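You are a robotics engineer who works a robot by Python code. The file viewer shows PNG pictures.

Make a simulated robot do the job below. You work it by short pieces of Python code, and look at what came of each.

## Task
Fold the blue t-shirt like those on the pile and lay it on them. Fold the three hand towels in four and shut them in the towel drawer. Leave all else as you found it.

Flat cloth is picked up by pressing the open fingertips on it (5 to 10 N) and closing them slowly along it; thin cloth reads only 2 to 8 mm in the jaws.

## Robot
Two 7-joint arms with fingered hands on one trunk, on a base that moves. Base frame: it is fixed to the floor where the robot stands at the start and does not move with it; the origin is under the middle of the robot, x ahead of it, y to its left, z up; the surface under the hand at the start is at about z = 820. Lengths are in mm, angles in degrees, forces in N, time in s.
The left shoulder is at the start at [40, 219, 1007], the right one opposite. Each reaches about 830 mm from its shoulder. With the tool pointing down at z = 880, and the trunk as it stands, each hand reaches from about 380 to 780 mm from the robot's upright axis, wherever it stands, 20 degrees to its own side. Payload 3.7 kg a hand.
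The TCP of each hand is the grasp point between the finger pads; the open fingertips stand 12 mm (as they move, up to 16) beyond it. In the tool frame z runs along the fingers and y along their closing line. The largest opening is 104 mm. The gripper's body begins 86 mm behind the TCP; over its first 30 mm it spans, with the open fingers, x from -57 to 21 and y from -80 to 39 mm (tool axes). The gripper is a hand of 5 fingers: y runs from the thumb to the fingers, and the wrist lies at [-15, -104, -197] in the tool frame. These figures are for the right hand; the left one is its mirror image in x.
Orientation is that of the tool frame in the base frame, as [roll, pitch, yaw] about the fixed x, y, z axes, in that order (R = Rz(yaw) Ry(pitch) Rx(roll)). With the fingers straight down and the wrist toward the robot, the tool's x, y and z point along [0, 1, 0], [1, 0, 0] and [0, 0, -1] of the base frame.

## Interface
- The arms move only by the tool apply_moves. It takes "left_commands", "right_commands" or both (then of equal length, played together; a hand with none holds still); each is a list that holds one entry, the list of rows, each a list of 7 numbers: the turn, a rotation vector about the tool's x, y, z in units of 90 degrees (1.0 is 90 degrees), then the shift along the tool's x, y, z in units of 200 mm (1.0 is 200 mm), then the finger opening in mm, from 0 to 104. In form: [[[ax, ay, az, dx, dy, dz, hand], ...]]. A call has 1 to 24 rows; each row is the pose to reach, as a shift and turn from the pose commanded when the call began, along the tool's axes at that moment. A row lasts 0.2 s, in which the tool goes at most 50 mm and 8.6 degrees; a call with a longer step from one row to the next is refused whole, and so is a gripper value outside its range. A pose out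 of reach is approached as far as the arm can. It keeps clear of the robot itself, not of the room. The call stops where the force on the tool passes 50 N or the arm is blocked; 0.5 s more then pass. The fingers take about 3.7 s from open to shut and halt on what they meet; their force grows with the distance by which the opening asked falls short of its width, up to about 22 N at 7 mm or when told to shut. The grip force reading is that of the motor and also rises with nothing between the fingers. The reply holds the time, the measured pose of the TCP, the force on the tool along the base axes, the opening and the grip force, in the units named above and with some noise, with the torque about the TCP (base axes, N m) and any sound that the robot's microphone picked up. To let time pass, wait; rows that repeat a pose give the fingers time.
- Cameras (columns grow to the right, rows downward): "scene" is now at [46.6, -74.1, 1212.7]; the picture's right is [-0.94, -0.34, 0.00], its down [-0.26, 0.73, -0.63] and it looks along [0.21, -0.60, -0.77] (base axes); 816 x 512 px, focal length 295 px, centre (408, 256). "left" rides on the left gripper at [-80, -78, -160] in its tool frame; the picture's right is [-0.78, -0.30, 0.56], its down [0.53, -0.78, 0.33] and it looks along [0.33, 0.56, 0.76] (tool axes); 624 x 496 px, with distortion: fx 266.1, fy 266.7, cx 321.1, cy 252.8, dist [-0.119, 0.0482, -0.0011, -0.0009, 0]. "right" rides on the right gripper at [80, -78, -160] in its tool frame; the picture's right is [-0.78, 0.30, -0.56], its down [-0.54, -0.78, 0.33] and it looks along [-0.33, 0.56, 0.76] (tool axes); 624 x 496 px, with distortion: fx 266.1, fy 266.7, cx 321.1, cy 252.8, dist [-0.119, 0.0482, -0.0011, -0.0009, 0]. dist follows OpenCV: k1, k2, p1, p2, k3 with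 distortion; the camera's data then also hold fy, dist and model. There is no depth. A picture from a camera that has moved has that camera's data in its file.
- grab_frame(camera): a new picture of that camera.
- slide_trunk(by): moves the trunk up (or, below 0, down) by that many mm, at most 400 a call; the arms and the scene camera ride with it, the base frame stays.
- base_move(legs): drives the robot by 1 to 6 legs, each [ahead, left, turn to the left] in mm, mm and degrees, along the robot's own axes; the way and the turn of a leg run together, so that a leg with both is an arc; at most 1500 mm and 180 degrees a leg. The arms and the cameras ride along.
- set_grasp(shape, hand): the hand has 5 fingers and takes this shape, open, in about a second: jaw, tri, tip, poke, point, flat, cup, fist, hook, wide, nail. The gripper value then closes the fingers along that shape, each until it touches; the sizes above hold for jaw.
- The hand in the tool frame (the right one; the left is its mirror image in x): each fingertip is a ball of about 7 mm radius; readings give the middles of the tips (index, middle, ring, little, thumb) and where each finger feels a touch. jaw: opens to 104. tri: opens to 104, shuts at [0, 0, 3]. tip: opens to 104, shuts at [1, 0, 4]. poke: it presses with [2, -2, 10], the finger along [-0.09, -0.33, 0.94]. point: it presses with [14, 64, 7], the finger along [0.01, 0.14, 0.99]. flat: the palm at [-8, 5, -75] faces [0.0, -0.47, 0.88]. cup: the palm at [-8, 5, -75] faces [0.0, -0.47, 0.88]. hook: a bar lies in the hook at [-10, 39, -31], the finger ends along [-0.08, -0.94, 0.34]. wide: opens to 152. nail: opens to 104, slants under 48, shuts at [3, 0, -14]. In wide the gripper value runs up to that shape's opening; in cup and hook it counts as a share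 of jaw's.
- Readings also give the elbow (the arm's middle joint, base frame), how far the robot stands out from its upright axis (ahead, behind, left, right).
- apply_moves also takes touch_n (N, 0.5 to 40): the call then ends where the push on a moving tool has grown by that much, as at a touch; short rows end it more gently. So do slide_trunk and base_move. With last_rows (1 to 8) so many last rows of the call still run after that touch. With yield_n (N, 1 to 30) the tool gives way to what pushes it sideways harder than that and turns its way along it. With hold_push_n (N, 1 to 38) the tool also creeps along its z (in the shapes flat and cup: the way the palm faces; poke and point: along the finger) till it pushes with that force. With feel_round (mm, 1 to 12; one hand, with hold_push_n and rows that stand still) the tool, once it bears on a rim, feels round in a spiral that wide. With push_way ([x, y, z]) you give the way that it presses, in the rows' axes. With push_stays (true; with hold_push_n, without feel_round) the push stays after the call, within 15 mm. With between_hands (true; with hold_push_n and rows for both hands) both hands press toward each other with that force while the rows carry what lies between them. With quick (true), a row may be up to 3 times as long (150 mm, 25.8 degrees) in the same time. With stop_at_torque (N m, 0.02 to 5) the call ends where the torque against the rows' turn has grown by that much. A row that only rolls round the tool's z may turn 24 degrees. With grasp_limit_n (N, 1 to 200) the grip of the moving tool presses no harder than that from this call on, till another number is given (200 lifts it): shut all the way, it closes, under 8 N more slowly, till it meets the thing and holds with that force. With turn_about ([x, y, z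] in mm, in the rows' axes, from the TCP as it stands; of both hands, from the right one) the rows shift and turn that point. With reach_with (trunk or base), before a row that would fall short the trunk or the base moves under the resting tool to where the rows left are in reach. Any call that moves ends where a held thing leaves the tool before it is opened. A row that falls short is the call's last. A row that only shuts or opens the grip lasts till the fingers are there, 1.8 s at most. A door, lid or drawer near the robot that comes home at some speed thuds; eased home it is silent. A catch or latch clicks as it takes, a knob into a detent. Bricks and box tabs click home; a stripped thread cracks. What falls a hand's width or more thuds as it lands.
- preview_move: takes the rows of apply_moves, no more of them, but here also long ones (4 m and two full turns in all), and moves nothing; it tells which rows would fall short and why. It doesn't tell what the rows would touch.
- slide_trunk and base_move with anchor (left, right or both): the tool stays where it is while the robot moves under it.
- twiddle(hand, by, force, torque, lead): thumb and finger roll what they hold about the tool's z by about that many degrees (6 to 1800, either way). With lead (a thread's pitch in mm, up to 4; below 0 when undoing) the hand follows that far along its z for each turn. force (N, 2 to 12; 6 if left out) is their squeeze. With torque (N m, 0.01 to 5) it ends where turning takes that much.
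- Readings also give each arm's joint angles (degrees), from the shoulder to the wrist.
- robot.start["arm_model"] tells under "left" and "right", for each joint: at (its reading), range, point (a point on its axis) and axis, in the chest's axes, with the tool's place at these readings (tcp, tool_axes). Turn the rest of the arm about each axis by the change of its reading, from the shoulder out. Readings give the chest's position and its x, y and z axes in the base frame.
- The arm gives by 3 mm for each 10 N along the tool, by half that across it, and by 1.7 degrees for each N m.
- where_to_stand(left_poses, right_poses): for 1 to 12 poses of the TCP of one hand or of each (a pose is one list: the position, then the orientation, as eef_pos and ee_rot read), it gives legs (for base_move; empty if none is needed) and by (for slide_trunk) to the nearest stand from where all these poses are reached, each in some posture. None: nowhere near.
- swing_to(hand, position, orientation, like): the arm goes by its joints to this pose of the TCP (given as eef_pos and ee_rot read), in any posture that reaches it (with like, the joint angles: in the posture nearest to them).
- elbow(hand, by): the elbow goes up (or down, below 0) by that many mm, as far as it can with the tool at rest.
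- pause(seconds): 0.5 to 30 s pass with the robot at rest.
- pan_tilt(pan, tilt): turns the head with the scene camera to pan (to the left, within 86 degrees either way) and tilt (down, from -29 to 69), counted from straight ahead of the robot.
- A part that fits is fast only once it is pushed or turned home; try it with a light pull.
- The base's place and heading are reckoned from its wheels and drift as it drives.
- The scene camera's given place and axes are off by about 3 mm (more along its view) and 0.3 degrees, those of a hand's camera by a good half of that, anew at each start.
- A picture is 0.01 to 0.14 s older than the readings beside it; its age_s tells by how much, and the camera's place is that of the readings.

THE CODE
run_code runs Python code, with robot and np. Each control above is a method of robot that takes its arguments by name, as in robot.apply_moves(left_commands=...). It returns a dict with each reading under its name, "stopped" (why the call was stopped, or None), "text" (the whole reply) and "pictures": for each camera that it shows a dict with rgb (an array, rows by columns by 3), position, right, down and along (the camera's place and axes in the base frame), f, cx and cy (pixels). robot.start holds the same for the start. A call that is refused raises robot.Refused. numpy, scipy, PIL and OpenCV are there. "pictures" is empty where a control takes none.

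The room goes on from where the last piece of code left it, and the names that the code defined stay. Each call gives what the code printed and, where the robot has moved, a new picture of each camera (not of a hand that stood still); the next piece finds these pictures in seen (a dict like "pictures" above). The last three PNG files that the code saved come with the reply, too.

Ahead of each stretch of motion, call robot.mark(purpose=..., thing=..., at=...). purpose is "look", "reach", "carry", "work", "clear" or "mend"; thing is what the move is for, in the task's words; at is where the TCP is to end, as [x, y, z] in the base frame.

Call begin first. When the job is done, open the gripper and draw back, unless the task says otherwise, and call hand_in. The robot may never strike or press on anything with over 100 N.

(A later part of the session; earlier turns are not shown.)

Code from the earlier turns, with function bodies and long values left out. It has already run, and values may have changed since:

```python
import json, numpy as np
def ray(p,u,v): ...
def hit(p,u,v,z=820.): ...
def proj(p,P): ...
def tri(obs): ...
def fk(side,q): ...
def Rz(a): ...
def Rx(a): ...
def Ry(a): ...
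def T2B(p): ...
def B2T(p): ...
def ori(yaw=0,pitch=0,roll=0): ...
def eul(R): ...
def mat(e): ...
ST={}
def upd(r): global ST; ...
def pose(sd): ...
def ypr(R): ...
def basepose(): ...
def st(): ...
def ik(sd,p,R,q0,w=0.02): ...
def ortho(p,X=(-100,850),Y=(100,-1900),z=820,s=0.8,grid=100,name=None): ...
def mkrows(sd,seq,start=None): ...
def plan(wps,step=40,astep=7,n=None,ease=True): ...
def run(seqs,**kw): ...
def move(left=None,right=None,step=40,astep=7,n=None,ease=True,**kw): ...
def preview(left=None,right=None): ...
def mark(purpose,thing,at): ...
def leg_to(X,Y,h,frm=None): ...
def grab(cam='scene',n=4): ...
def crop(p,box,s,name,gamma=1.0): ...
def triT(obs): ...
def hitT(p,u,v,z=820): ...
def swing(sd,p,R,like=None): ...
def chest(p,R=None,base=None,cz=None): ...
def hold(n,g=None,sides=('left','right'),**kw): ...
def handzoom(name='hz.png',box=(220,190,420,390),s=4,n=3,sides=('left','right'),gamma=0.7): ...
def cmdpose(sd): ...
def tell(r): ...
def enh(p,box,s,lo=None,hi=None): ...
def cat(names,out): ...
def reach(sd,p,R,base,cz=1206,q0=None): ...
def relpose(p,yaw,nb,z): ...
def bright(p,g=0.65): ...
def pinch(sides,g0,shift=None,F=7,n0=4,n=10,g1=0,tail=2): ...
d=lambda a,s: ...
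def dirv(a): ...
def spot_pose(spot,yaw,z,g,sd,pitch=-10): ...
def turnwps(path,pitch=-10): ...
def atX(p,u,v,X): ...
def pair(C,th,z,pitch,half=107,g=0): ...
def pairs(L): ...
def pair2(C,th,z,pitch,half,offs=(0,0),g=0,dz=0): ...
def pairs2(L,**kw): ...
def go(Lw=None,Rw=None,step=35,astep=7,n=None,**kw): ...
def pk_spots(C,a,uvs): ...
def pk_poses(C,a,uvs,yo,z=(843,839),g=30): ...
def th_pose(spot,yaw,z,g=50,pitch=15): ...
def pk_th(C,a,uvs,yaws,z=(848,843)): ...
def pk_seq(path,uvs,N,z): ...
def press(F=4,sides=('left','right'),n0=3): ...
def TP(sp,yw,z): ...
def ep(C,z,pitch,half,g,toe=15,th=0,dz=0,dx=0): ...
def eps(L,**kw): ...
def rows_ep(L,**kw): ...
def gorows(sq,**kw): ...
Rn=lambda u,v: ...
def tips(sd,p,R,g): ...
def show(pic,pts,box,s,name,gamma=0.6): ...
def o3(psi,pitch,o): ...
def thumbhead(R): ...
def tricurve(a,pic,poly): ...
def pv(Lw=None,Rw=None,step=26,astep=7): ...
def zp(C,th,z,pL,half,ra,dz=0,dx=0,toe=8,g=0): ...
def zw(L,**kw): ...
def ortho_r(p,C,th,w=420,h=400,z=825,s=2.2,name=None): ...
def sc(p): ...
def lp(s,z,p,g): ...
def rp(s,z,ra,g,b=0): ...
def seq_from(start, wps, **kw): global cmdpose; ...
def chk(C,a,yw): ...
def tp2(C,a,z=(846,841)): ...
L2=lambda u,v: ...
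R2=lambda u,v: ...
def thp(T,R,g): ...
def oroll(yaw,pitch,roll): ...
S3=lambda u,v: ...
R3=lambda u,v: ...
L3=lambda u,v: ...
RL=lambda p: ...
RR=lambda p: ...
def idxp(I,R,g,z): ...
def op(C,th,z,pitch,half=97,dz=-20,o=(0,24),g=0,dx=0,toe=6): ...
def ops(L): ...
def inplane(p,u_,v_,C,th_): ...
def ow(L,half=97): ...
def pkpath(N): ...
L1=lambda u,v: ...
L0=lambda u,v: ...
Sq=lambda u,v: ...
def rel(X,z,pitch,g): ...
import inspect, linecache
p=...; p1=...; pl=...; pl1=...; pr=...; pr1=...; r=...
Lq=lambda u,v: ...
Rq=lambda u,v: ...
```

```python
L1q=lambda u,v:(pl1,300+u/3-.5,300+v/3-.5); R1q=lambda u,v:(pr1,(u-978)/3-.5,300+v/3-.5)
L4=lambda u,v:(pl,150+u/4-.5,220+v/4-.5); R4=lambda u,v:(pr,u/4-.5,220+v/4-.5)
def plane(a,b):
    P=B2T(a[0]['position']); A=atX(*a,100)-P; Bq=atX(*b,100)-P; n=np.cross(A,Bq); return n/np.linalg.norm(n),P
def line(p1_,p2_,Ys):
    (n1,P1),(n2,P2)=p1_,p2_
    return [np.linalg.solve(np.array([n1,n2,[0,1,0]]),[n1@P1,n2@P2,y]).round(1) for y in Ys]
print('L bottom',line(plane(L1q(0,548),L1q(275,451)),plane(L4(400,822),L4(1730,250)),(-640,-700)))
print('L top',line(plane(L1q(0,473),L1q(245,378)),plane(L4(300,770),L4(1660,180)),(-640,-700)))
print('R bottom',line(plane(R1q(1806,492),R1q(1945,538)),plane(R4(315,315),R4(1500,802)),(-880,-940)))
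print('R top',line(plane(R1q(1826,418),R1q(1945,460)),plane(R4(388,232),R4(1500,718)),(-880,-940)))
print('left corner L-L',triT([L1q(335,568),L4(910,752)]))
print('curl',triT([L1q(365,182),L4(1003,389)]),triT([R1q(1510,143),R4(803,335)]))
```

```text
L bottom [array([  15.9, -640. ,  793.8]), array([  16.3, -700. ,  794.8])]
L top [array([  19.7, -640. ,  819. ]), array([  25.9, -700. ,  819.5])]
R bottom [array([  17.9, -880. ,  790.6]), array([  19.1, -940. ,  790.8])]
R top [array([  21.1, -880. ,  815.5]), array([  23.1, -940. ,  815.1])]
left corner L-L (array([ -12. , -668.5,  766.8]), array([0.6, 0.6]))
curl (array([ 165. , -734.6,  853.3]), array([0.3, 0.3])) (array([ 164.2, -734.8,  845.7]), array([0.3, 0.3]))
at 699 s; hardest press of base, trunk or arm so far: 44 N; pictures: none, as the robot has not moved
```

```python
for f in [fk,ik,chest,reach,st]:
    co=f.__code__; src=linecache.cache[co.co_filename][2]; i=co.co_firstlineno-1; out=[src[i]]
    for l in src[i+1:]:
        if l.strip()=='' or l.startswith((' ','\t')): out.append(l)
        else: break
    print(''.join(out).rstrip())
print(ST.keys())
```

```text
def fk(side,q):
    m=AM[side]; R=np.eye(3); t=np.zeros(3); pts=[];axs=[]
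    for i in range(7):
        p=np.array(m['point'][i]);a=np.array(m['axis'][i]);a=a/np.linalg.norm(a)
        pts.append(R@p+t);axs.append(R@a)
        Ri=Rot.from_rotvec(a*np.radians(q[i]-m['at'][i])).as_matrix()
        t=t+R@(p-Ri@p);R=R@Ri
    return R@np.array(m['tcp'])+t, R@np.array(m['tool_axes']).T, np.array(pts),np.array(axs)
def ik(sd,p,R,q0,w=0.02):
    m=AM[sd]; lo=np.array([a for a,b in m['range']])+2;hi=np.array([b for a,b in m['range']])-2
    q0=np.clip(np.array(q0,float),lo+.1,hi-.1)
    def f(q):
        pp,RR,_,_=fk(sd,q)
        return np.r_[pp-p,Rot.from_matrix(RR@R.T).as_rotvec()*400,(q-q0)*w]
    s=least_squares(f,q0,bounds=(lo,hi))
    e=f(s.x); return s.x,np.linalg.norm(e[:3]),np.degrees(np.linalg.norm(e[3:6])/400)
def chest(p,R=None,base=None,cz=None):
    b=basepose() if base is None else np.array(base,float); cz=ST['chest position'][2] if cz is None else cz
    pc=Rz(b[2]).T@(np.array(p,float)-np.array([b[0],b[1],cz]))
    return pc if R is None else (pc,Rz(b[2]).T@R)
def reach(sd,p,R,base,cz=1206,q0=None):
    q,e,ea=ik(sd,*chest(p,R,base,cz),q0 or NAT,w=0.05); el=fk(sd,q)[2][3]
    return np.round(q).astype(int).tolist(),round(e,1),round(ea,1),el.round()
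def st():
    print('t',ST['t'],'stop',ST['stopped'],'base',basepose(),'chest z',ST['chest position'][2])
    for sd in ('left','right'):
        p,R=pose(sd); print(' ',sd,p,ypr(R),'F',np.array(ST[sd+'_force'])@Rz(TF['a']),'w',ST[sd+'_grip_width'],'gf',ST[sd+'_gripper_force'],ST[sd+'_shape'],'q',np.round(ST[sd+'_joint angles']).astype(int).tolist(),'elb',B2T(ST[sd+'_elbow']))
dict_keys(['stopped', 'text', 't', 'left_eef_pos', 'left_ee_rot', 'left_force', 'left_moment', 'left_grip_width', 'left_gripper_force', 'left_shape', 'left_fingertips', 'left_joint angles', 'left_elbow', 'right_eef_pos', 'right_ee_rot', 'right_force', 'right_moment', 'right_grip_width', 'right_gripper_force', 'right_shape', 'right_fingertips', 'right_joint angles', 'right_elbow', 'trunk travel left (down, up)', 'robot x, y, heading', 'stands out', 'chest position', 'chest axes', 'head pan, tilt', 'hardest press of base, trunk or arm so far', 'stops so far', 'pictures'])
at 699 s; hardest press of base, trunk or arm so far: 44 N; pictures: none, as the robot has not moved
```

```python
def ea(C,z,pitch,half,g,tl=15,tr=15,th=0,dz=0,dx=0):
    return ep(C,z,pitch,half,g,toe=tl,th=th,dz=dz,dx=dx)[0],ep(C,z,pitch,half,g,toe=tr,th=th,dz=dz,dx=dx)[1]
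def eas(L,**kw):
    P=[ea(*a,**kw) for a in L]; return [p[0] for p in P],[p[1] for p in P]
def simarm(sd,W):
    q=np.array(ST[sd+'_joint angles'],float); b=basepose(); cz=ST['chest position'][2]; out=[]
    for p_,R_,g in plan({sd:W},step=15)[sd]:
        q,e,ea_=ik(sd,*chest(p_,R_),q,w=0.05); pts=fk(sd,q)[2]
        P=(Rz(b[2])@pts.T).T+[b[0],b[1],cz]; out.append((q,P[3],P[5],e))
    return out
Yc=-791;dX=21;hf=89
for tl,tr in ((15,15),(8,20),(3,22)):
    Lw,Rw=eas([((-105+dX,Yc),830,82,hf,104),((-60+dX,Yc),791,82,hf,104),((-15+dX,Yc),788,82,hf,104),((22+dX,Yc),788,82,hf,104)],tl=tl,tr=tr)
    o=simarm('left',Lw); print(tl)
    for q,E,Wr,e in o[::3]+[o[-1]]:
        t=np.clip((-320-E[0])/(Wr[0]-E[0]),0,1); print('  ',E.round(),Wr.round(),'at corner',(E+t*(Wr-E)).round())
    o=simarm('right',Rw); print(' R',o[-1][0].round(),o[-1][1].round(),o[-1][2].round())
    print('cams',Lw[-1][0]+Lw[-1][1]@[-80,-78,-160],Rw[-1][0]+Rw[-1][1]@[80,-78,-160]); pv(Lw,Rw)
```

```text
15
   [-621. -648.  735.] [-335. -624.  798.] at corner [-335. -624.  798.]
   [-583. -680.  723.] [-296. -636.  764.] at corner [-320. -640.  761.]
   [-549. -696.  719.] [-261. -636.  729.] at corner [-320. -649.  727.]
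   [-511. -699.  720.] [-224. -636.  712.] at corner [-320. -657.  715.]
   [-465. -698.  727.] [-179. -636.  710.] at corner [-320. -667.  719.]
   [-442. -697.  733.] [-156. -636.  710.] at corner [-320. -671.  723.]
 R [ 54.  11. -99.  67. -73. -75. 135.] [ -276. -1174.   851.] [-156. -946.  711.]
cams [-141.4 -737.9  735.1] [-141.4 -844.1  735.1]
10 every row is in reach
8
   [-621. -652.  734.] [-336. -627.  798.] at corner [-336. -627.  798.]
   [-587. -709.  723.] [-301. -654.  765.] at corner [-320. -658.  762.]
   [-552. -732.  721.] [-268. -660.  730.] at corner [-320. -673.  729.]
   [-514. -734.  722.] [-231. -660.  713.] at corner [-320. -683.  716.]
   [-469. -731.  728.] [-185. -660.  711.] at corner [-320. -693.  719.]
   [-447. -729.  733.] [-163. -660.  711.] at corner [-320. -698.  723.]
 R [  55.   13. -101.   67.  -75.  -73.  141.] [ -273. -1184.   857.] [-150. -962.  710.]
cams [-135.8 -759.   734.4] [-143.8 -859.5  735.5]
10 every row is in reach
3
   [-622. -654.  734.] [-337. -629.  798.] at corner [-337. -629.  798.]
   [-588. -731.  725.] [-304. -667.  766.] at corner [-320. -671.  763.]
   [-552. -759.  726.] [-271. -677.  731.] at corner [-320. -691.  730.]
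   [-515. -760.  726.] [-234. -677.  713.] at corner [-320. -702.  717.]
   [-470. -756.  731.] [-188. -677.  712.] at corner [-320. -714.  721.]
   [-448. -753.  736.] [-166. -677.  712.] at corner [-320. -719.  725.]
 R [  56.   13. -102.   67.  -76.  -72.  144.] [ -272. -1187.   859.] [-147. -968.  709.]
cams [-130.2 -773.5  733.6] [-144.4 -865.8  735.6]
10 every row is in reach
at 699 s; hardest press of base, trunk or arm so far: 44 N; pictures: scene
```

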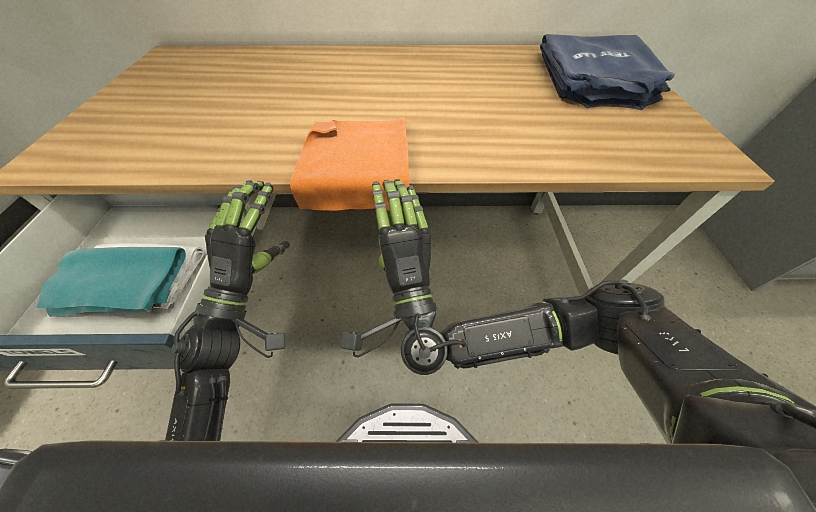

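```python
Yc=-791;dX=21;hf=89
K=dict(th=0.8,dz=1.5)
mark('reach','orange hand towel',(-31+dX,Yc+hf,827))
Lw,Rw=eps([((-105+dX,Yc),830,82,hf,104),((-60+dX,Yc),791,82,hf,104),((-15+dX,Yc),788,82,hf,104),((22+dX,Yc),788,82,hf,104)],**K)
r=go(Lw,Rw,step=24)
st()
if r and not r['stopped'] and B2T(ST['left_elbow'])[1]<-600:
    Lw,Rw=eps([((23+dX,Yc),797,82,hf,76),((17+dX,Yc),812,82,hf,62),((0+dX,Yc),818,82,hf,56)],**K)
    r=go(Lw,Rw,n=9)
    st()
handzoom('z.png',(180,170,500,470),3,2)
```

```text
>> hardest press of base, trunk or arm so far: 44 N / stops so far: 1
t 702.2 stop None base [-571.9 -918.9    0.7] chest z 1036.6
  left [  41.6 -702.3  789.8] [  1.2  82.1 -15.5] F [-3.5  0.2  2.2] w 102.3 gf 0.0 jaw q [13, 0, 10, 77, -38, 37, 44] elb [-447.  -692.6  732. ]
  right [  43.6 -879.5  784.4] [-0.4 81.8 16.3] F [0.4 0.2 0.3] w 99.2 gf 0.0 jaw q [54, 11, -99, 66, -74, -74, 136] elb [ -276.5 -1175.3   848.8]
  >> hardest press of base, trunk or arm so far: 44 N / stops so far: 1
t 704.5 stop None base [-571.9 -918.9    0.7] chest z 1037.0
  left [  20.  -702.1  817.9] [  2.   81.8 -16.3] F [-0.1  0.3 -1. ] w 50.8 gf 0.2 jaw q [8, 2, 7, 88, -38, 30, 49] elb [-471.7 -682.1  727.2]
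  right [  22.6 -879.9  816.4] [ 3.1 82.3 12.8] F [ 0.4 -0.  -0.6] w 54.6 gf 0.1 jaw q [56, 16, -98, 78, -72, -76, 128] elb [ -274.5 -1198.7   859.1]
at 705 s; hardest press of base, trunk or arm so far: 44 N; pictures: scene, right, left, z.png
```

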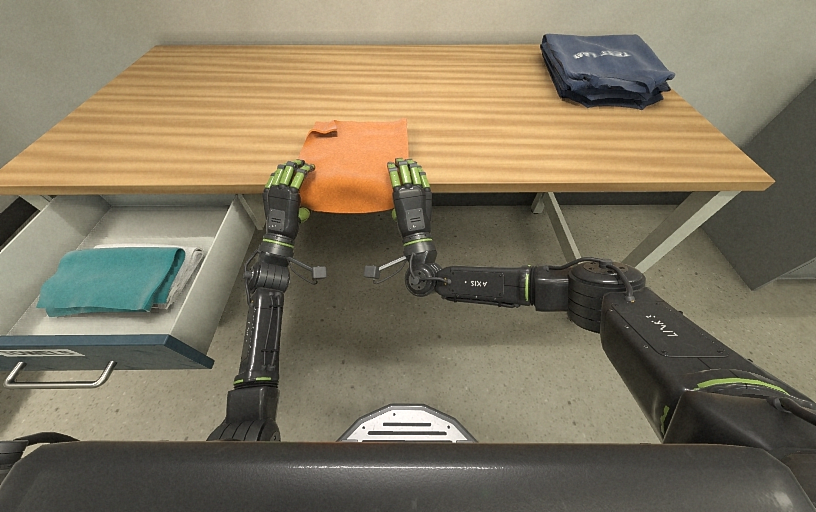

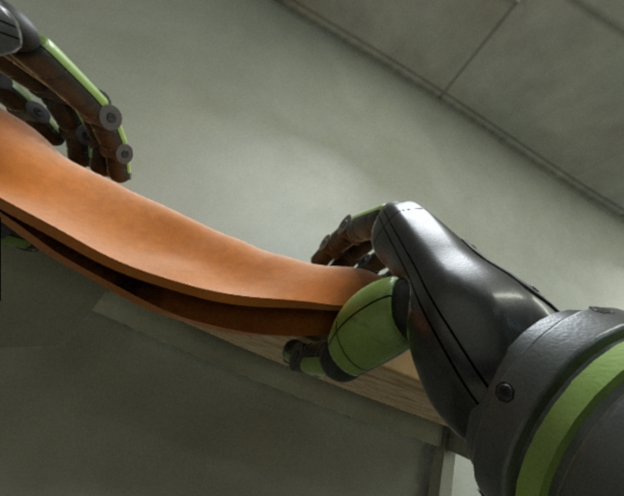

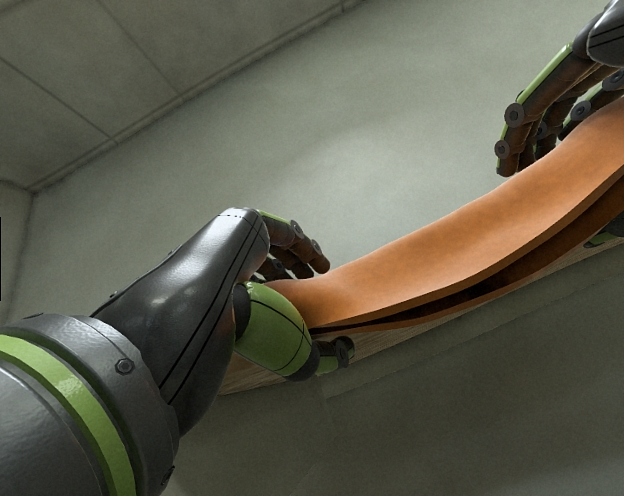

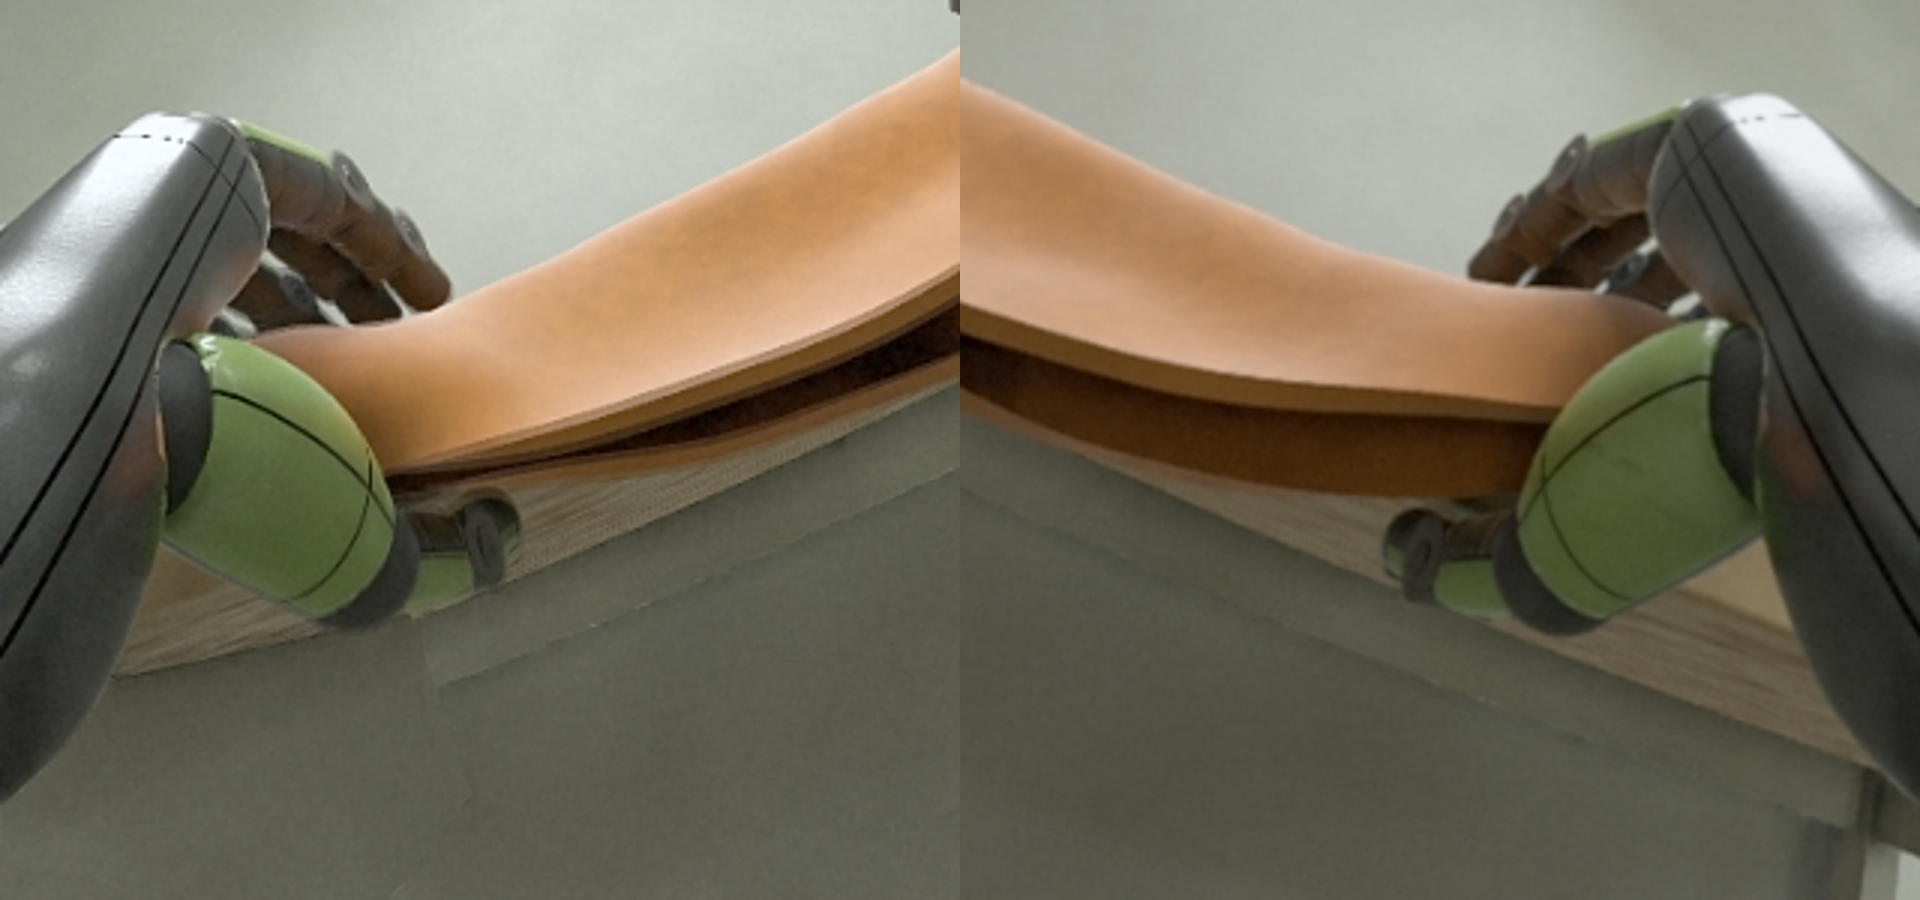

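```python
Lw,Rw=eps([((-18+dX,Yc),821,82,hf,52),((-28+dX,Yc),826,82,hf,36),((-32+dX,Yc),827,82,hf,22)],**K)
r=go(Lw,Rw,n=7)
handzoom('z.png',(200,190,480,430),3.4,2)
p=grab('scene',3); crop(p,(250,100,450,250),7,'s.png')
st()
```

```text
>> hardest press of base, trunk or arm so far: 44 N / stops so far: 1
t 707.2 stop None base [-571.9 -918.9    0.7] chest z 1037.0
  left [ -12.  -701.7  827.7] [ -0.3  81.8 -13.4] F [-0.1  0.3 -0.7] w 22.6 gf 0.1 jaw q [2, 3, 6, 97, -38, 27, 50] elb [-503.2 -677.6  721.9]
  right [ -10.1 -879.2  825.7] [-0.7 81.7 16.1] F [ 0.5  0.2 -0.7] w 21.7 gf 0.1 jaw q [54, 18, -98, 87, -72, -78, 122] elb [ -282.1 -1210.9   854. ]
at 707 s; hardest press of base, trunk or arm so far: 44 N; pictures: scene, right, left, z.png, s.png
```

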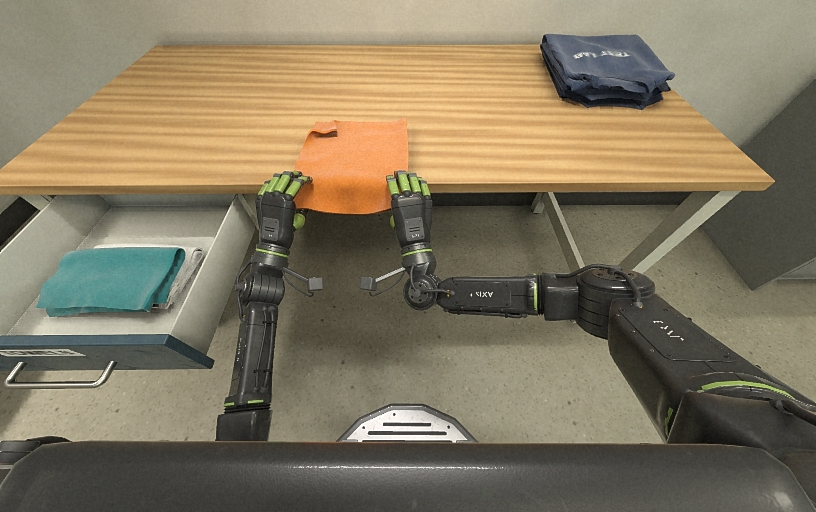

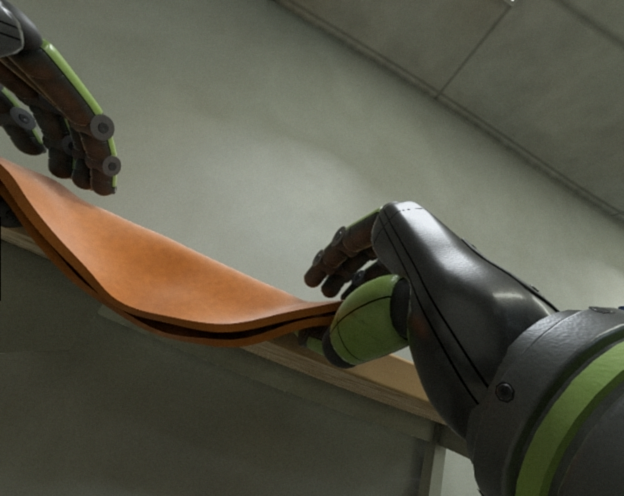

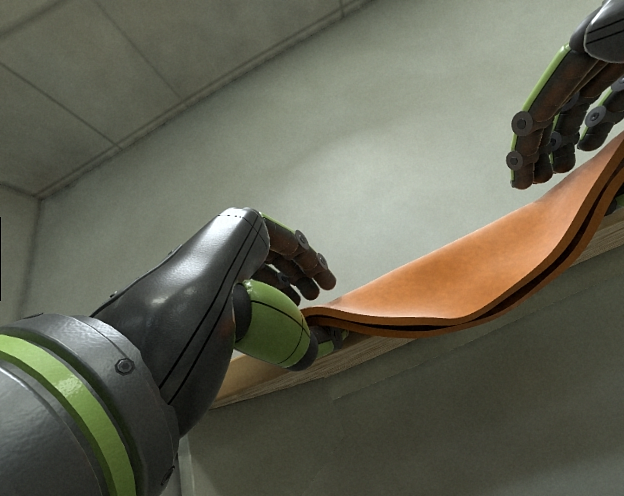

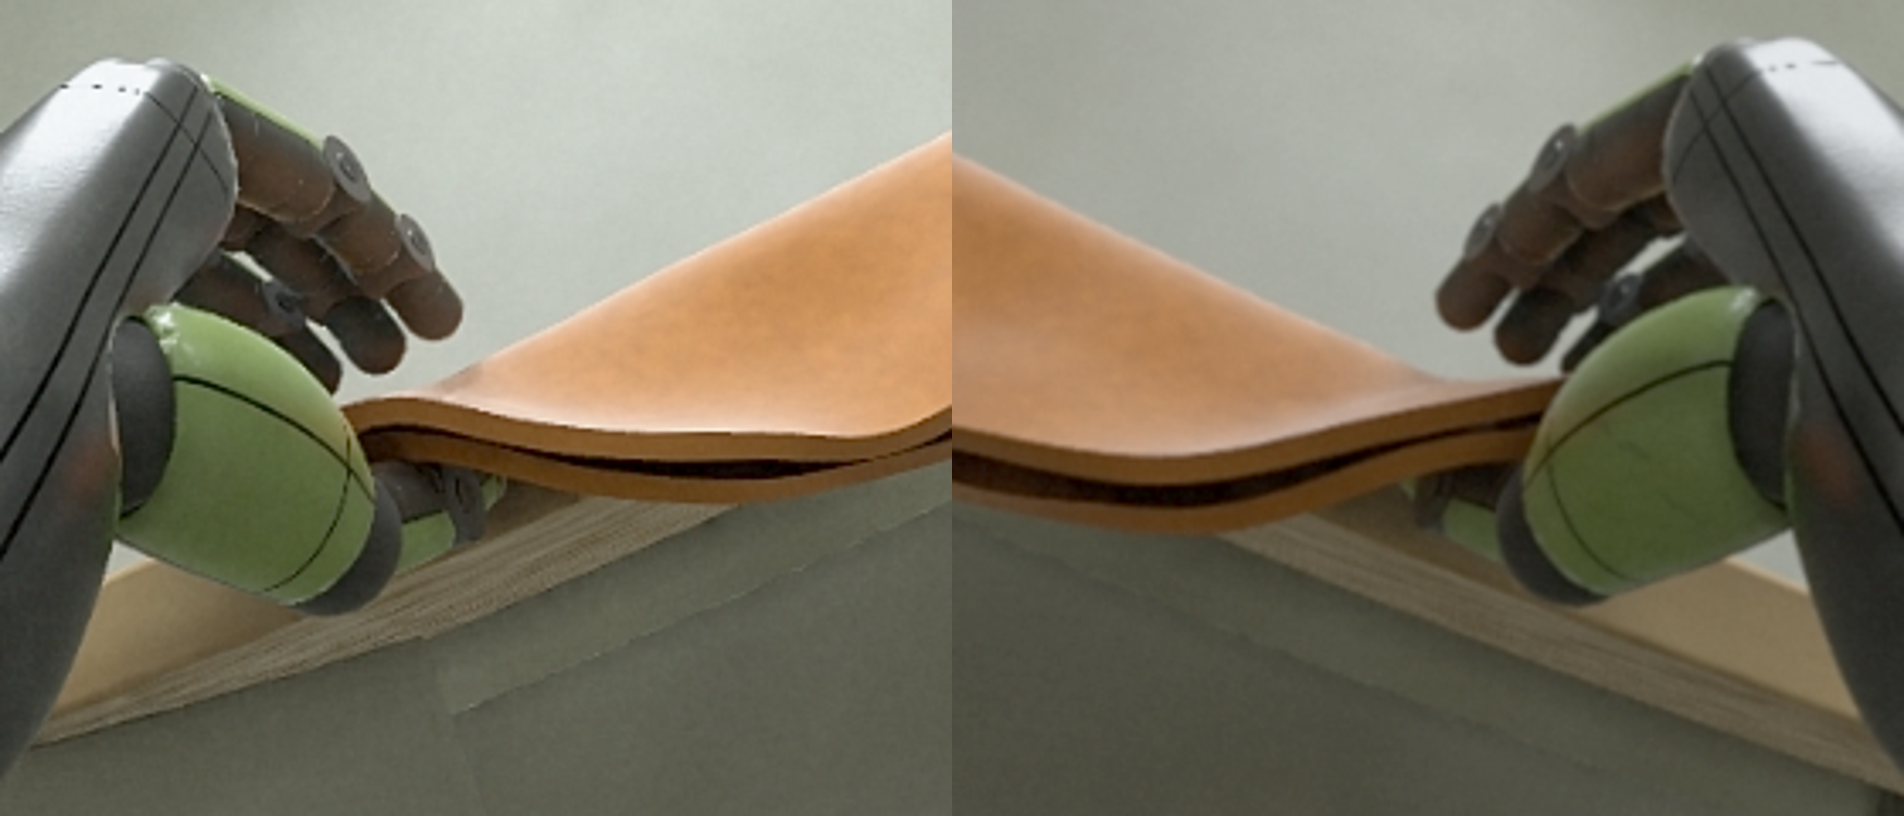

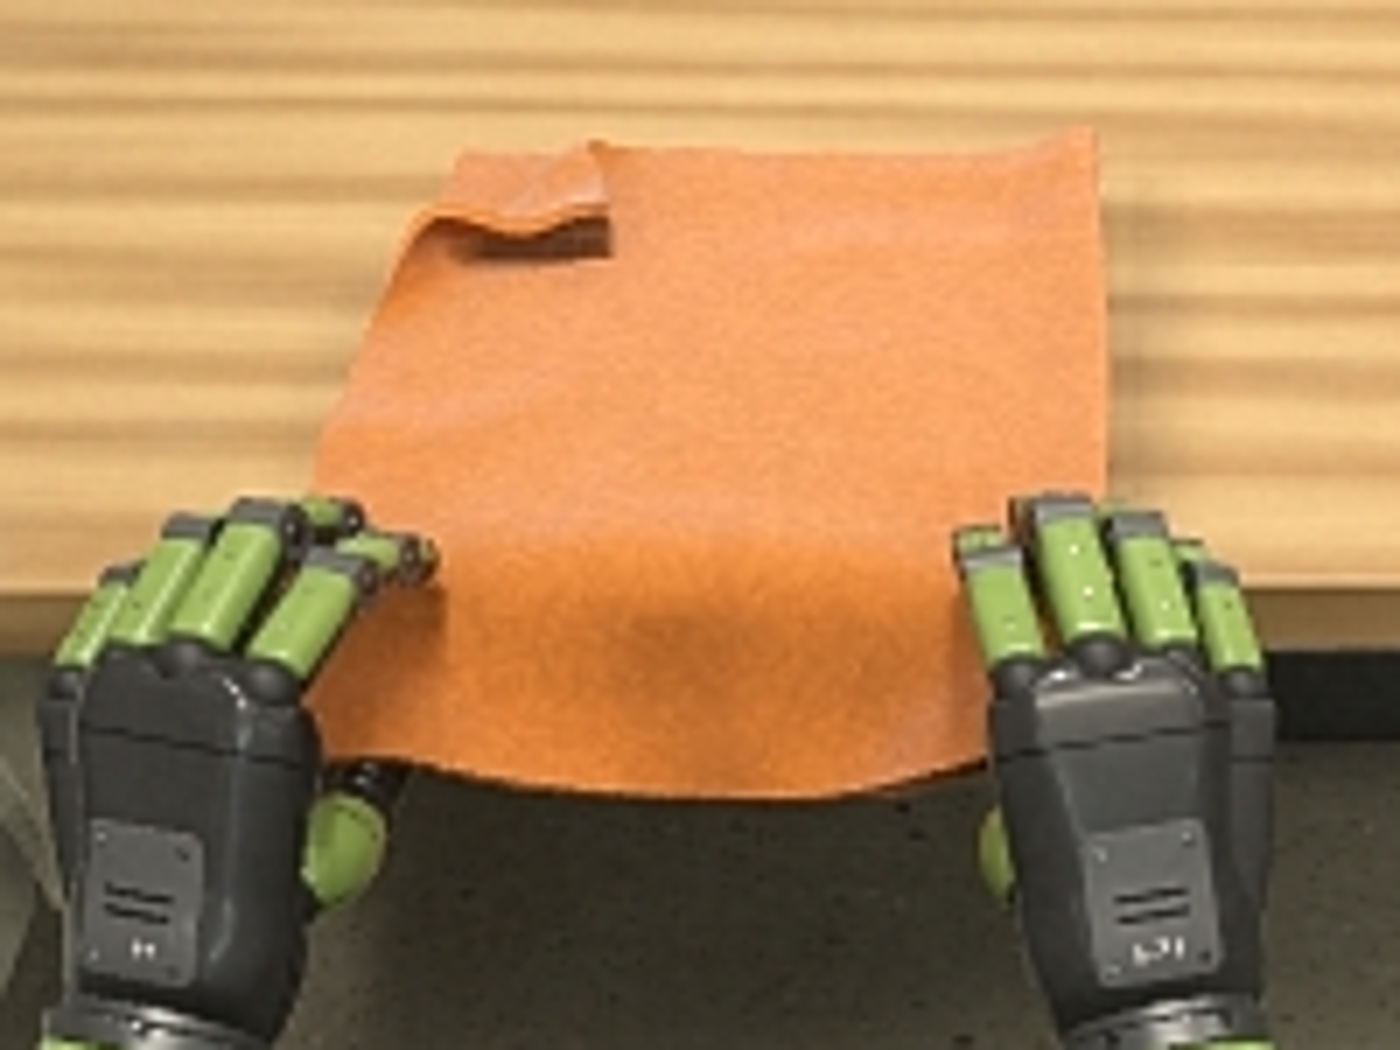

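```python
r=hold(1,g=[0]); print(ST['left_grip_width'],ST['right_grip_width'])
mark('carry','orange hand towel',(-260,-869+90,1091))
Lw,Rw=eps([((-35,Yc),845,76,hf+.5,0),((-72,Yc),875,64,hf+1,0)],**K)
r=go(Lw,Rw,step=20)
if r and not r['stopped']:
    r=upd(robot.base_move(legs=[[-190,0,0]])); tell(r)
    Xh=(pose('left')[0][0]+pose('right')[0][0])/2; Yh=(pose('left')[0][1]+pose('right')[0][1])/2
    Lw,Rw=eps([((Xh+2,Yh-20),940,48,hf+1.5,0),((Xh+4,Yh-72),1010,34,hf+2,0)],**K)
    r=go(Lw,Rw,step=28)
    if r and not r['stopped']: r=upd(robot.slide_trunk(by=82)); tell(r)
st()
p=grab('scene',1); crop(p,(250,60,510,330),5,'s.png',0.8)
```

```text
>> hardest press of base, trunk or arm so far: 44 N / stops so far: 1
0.0 0.0
  >> hardest press of base, trunk or arm so far: 44 N / stops so far: 1
  >> hardest press of base, trunk or arm so far: 44 N / stops so far: 1
  >> hardest press of base, trunk or arm so far: 44 N / stops so far: 1
  >> hardest press of base, trunk or arm so far: 44 N / stops so far: 1
t 716.9 stop None base [-770.6 -921.2    0.9] chest z 1118.1
  left [-261.7 -776.2 1092.6] [  0.7  34.1 -14.9] F [-0.4 -0.1 -1.2] w 0.0 gf 22.2 jaw q [57, 41, -34, 132, 30, -86, 58] elb [-515.1 -499.6  998. ]
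  right [-259.2 -957.6 1089.7] [ 0.9 33.9 15.1] F [ 0.2  0.8 -0.6] w 0.0 gf 22.2 jaw q [77, 33, -60, 128, 25, -89, 77] elb [ -450.3 -1293.2  1066.2]
at 717 s; hardest press of base, trunk or arm so far: 44 N; pictures: scene, right, left, s.png
```

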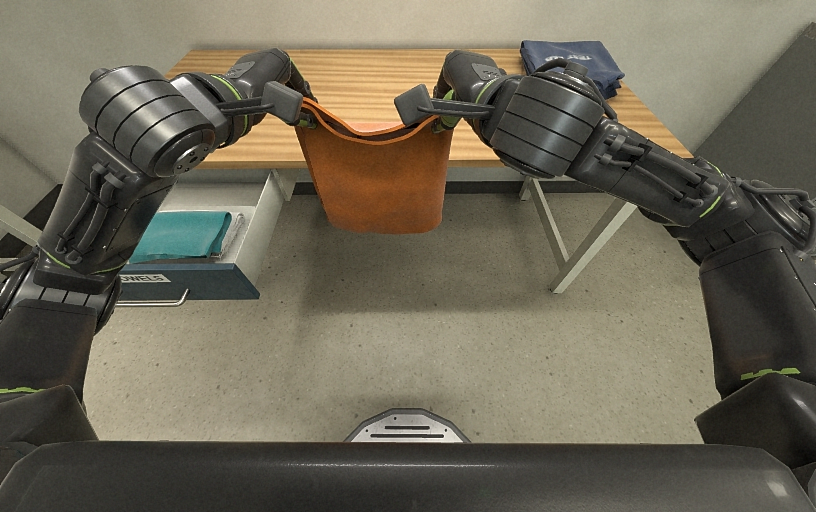

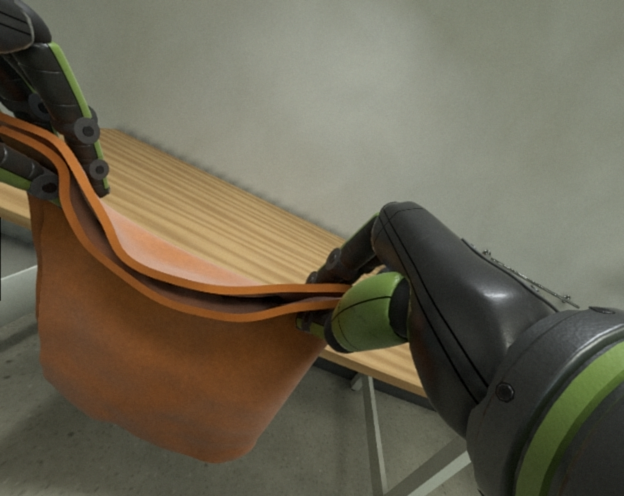

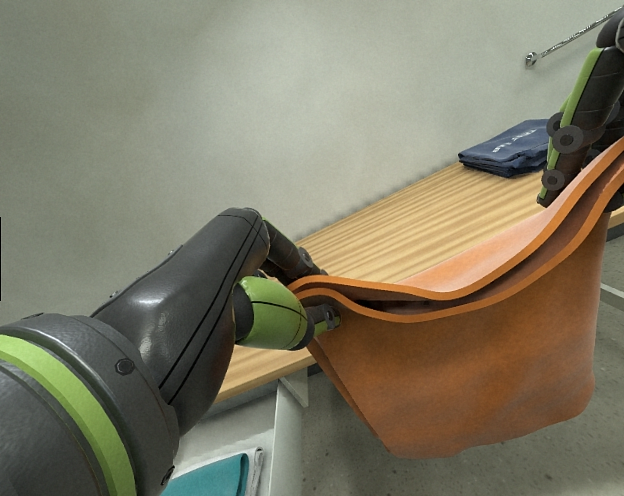

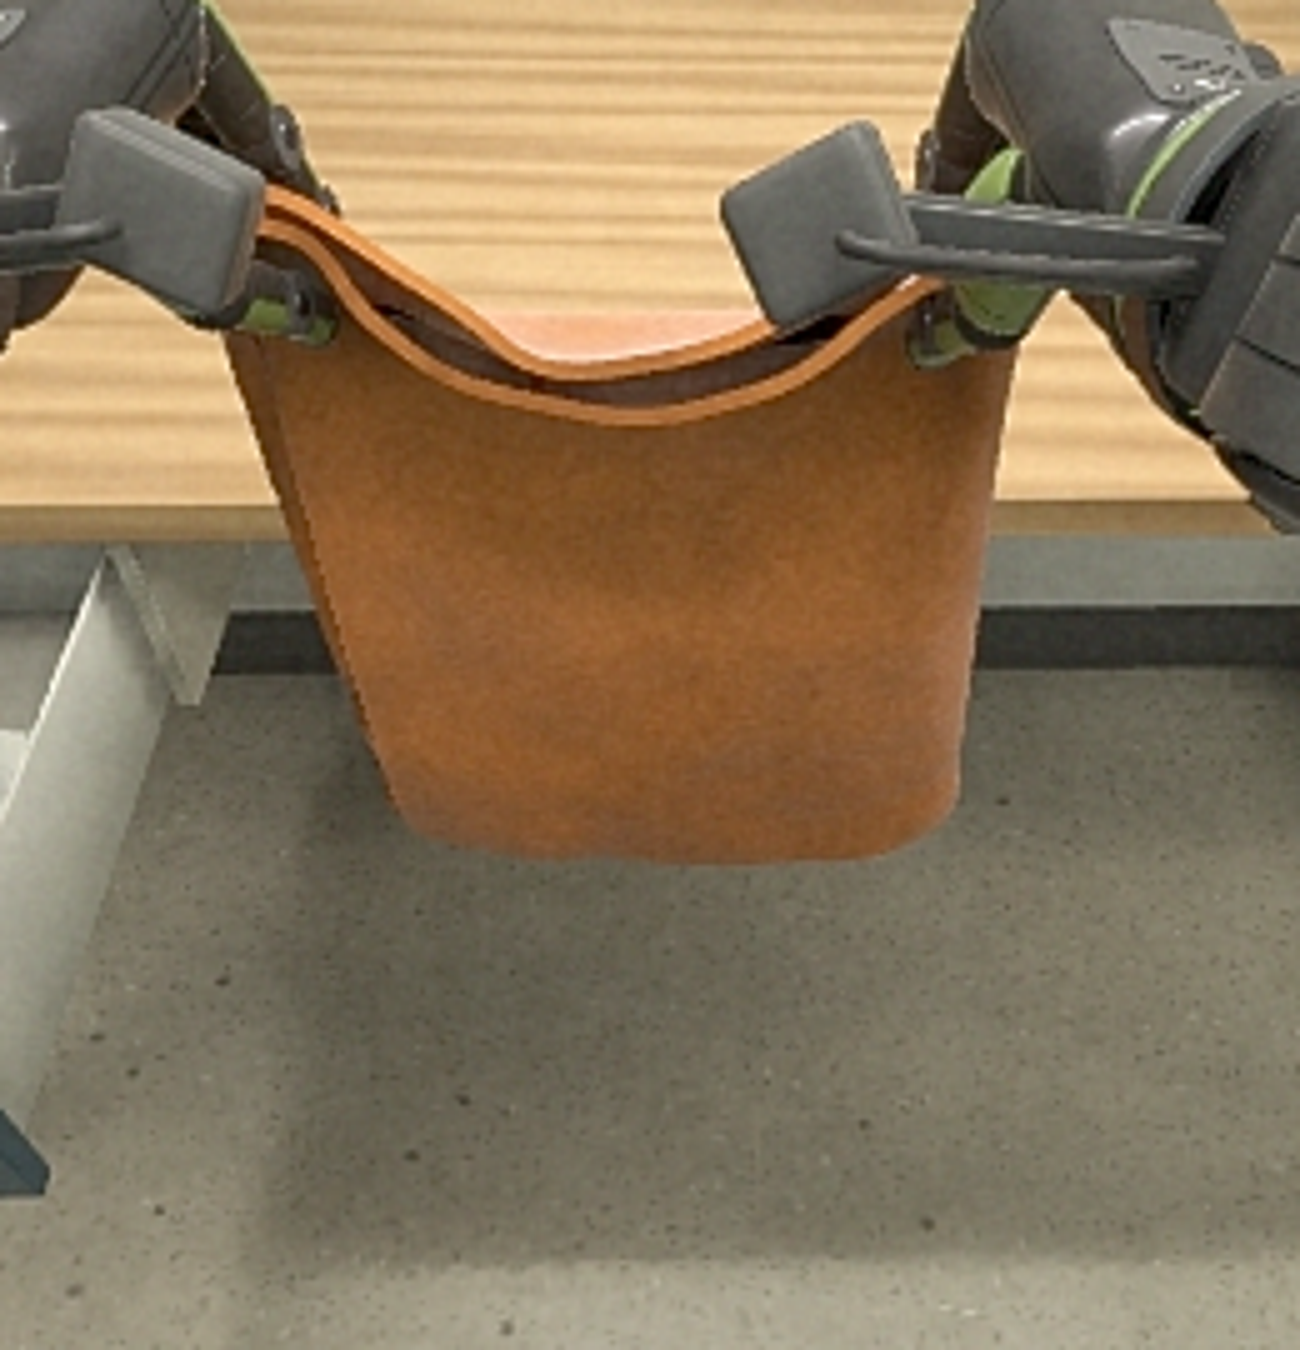

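```python
p=grab('scene',3);pl=grab('left',4);pr=grab('right',4)
crop(pl,(320,310,624,496),3.2,'a.png',0.7);crop(pr,(10,310,314,496),3.2,'b.png',0.6);cat(['a.png','b.png'],'z.png')
crop(p,(300,170,470,250),9,'s.png',0.7); st()
```

```text
t 716.9 stop None base [-770.6 -921.2    0.9] chest z 1118.1
  left [-261.7 -776.2 1092.6] [  0.7  34.1 -14.9] F [-0.4 -0.1 -1.2] w 0.0 gf 22.2 jaw q [57, 41, -34, 132, 30, -86, 58] elb [-515.1 -499.6  998. ]
  right [-259.2 -957.6 1089.7] [ 0.9 33.9 15.1] F [ 0.2  0.8 -0.6] w 0.0 gf 22.2 jaw q [77, 33, -60, 128, 25, -89, 77] elb [ -450.3 -1293.2  1066.2]
at 720 s; hardest press of base, trunk or arm so far: 44 N; pictures: z.png, s.png
```

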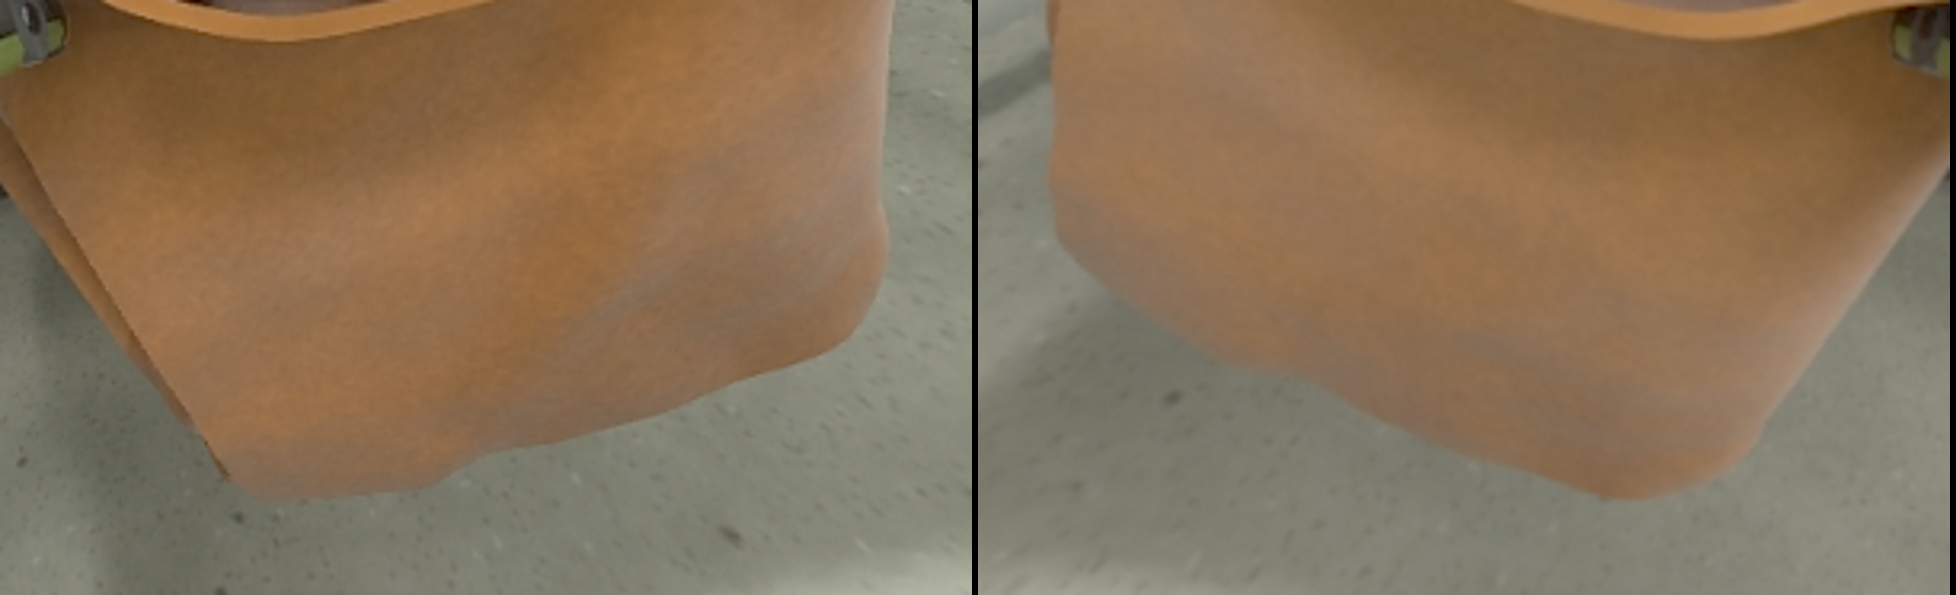

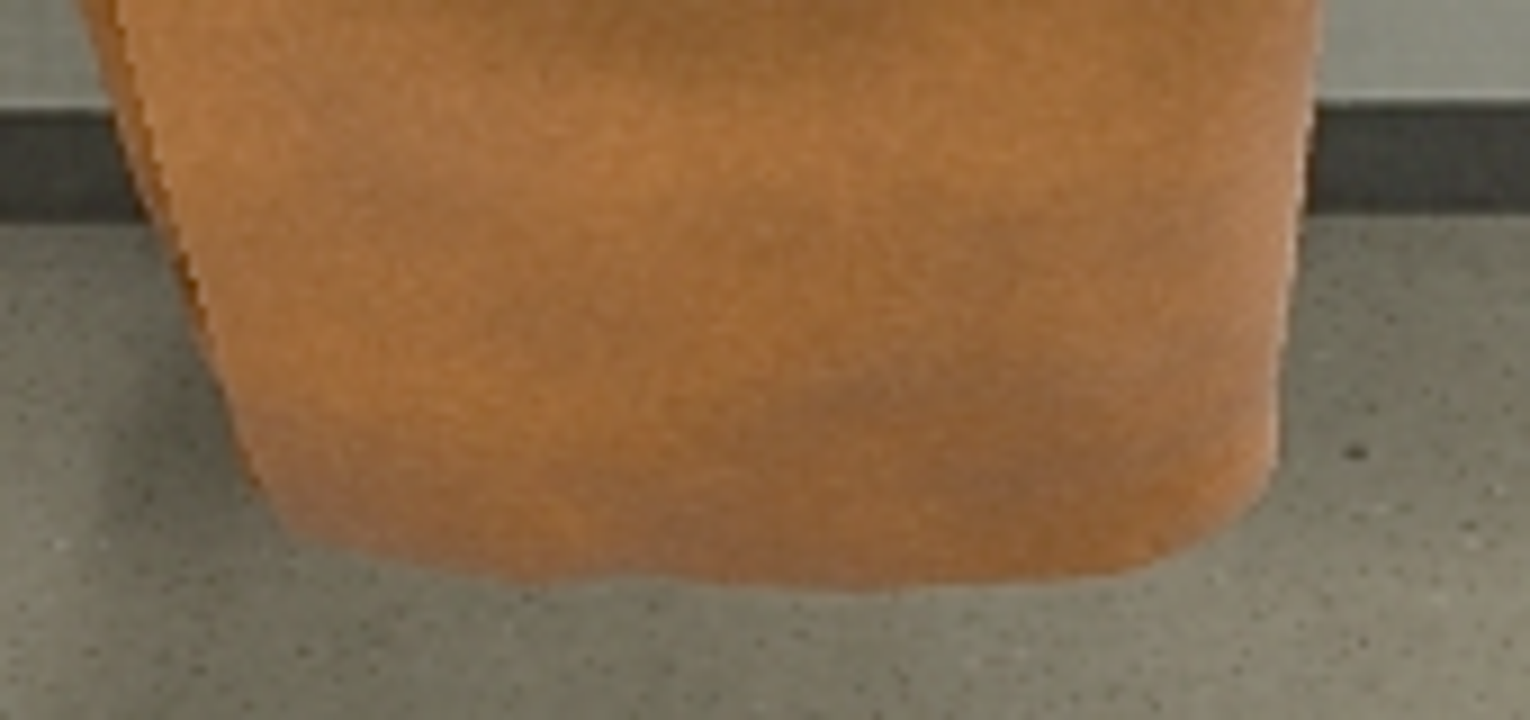

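```python
Lq=lambda u,v:(pl,320+u/3.2-.5,310+v/3.2-.5); Rq=lambda u,v:(pr,10+(u-978)/3.2-.5,310+v/3.2-.5); Sq=lambda u,v:(p,300+u/9-.5,170+v/9-.5)
print('cams',B2T(p['position']),B2T(pl['position']),B2T(pr['position']))
print('BL',triT([Lq(250,497),Rq(1060,245)]),triT([Lq(250,497),Rq(1060,245),Sq(292,532)]))
print('notch',triT([Lq(480,457),Rq(1290,373)]),triT([Lq(480,457),Rq(1290,373),Sq(640,574)]))
print('bump',triT([Lq(425,487),Rq(1240,368)]),triT([Lq(425,487),Rq(1240,368),Sq(540,586)]))
print('BR',triT([Lq(882,205),Rq(1762,425)]),triT([Lq(882,205),Rq(1762,425),Sq(1279,410)]))
print('BR2',triT([Lq(840,345),Rq(1650,499)]),triT([Lq(840,345),Rq(1650,499),Sq(1130,572)]))
for X in (-270,-255,-240,-225): print(X,atX(*Sq(850,592),X),atX(*Lq(640,418),X),atX(*Rq(1450,448),X))
```

```text
cams [-670.7 -918.8 1320. ] [-423.1 -816.3 1194.8] [-421.5 -923.9 1193. ]
BL (array([-263.2, -753.6,  861.7]), array([1., 1.])) (array([-259. , -750.8,  850.9]), array([0.9, 2.9, 2.2]))
notch (array([-267.7, -831.3,  846.4]), array([0.3, 0.3])) (array([-266.5, -831.9,  843.6]), array([0.5, 1.3, 1.7]))
bump (array([-259.2, -809.7,  820.1]), array([0.3, 0.3])) (array([-264.3, -810.7,  833.5]), array([1.2, 3. , 2.6]))
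BR (array([-245.5, -983.3,  870.3]), array([3., 3.])) (array([-250.2, -980.2,  880.9]), array([4.4, 2.4, 2.1]))
BR2 (array([-252.9, -960.3,  814.7]), array([1.7, 1.7])) (array([-264.3, -952.2,  841.8]), array([3. , 5.6, 3.8]))
-270 [-270.  -883.   841.8] [-270.  -884.   842.3] [-270.  -888.5  843.1]
-255 [-255.  -881.7  823.9] [-255.  -890.7  807.8] [-255.  -885.   808.5]
-240 [-240.  -880.3  806. ] [-240.  -897.3  773.2] [-240.  -881.5  773.8]
-225 [-225.  -879.   788.1] [-225.  -903.9  738.7] [-225.  -878.   739.2]
at 720 s; hardest press of base, trunk or arm so far: 44 N; pictures: none, as the robot has not moved
```

```python
pl=grab('left',8);p=grab('scene',6)
crop(pl,(335,385,425,480),11,'a.png',0.6);crop(p,(295,150,355,245),11,'b.png',0.6);cat(['a.png','b.png'],'z.png')
for q in [(100,290),(150,360),(195,425),(228,478),(250,497)]: print(q,atX(*Lq(*q),-258),atX(*Lq(*q),-250))
```

```text
(100, 290) [-258.  -749.6  982.7] [-250.  -746.3  972.4]
(150, 360) [-258.  -749.8  943.6] [-250.  -746.6  931.4]
(195, 425) [-258.  -749.7  902.2] [-250.  -746.4  888. ]
(228, 478) [-258.  -748.4  864.9] [-250.  -745.2  848.9]
(250, 497) [-258.  -751.2  848.3] [-250.  -748.   831.5]
at 720 s; hardest press of base, trunk or arm so far: 44 N; pictures: z.png
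```

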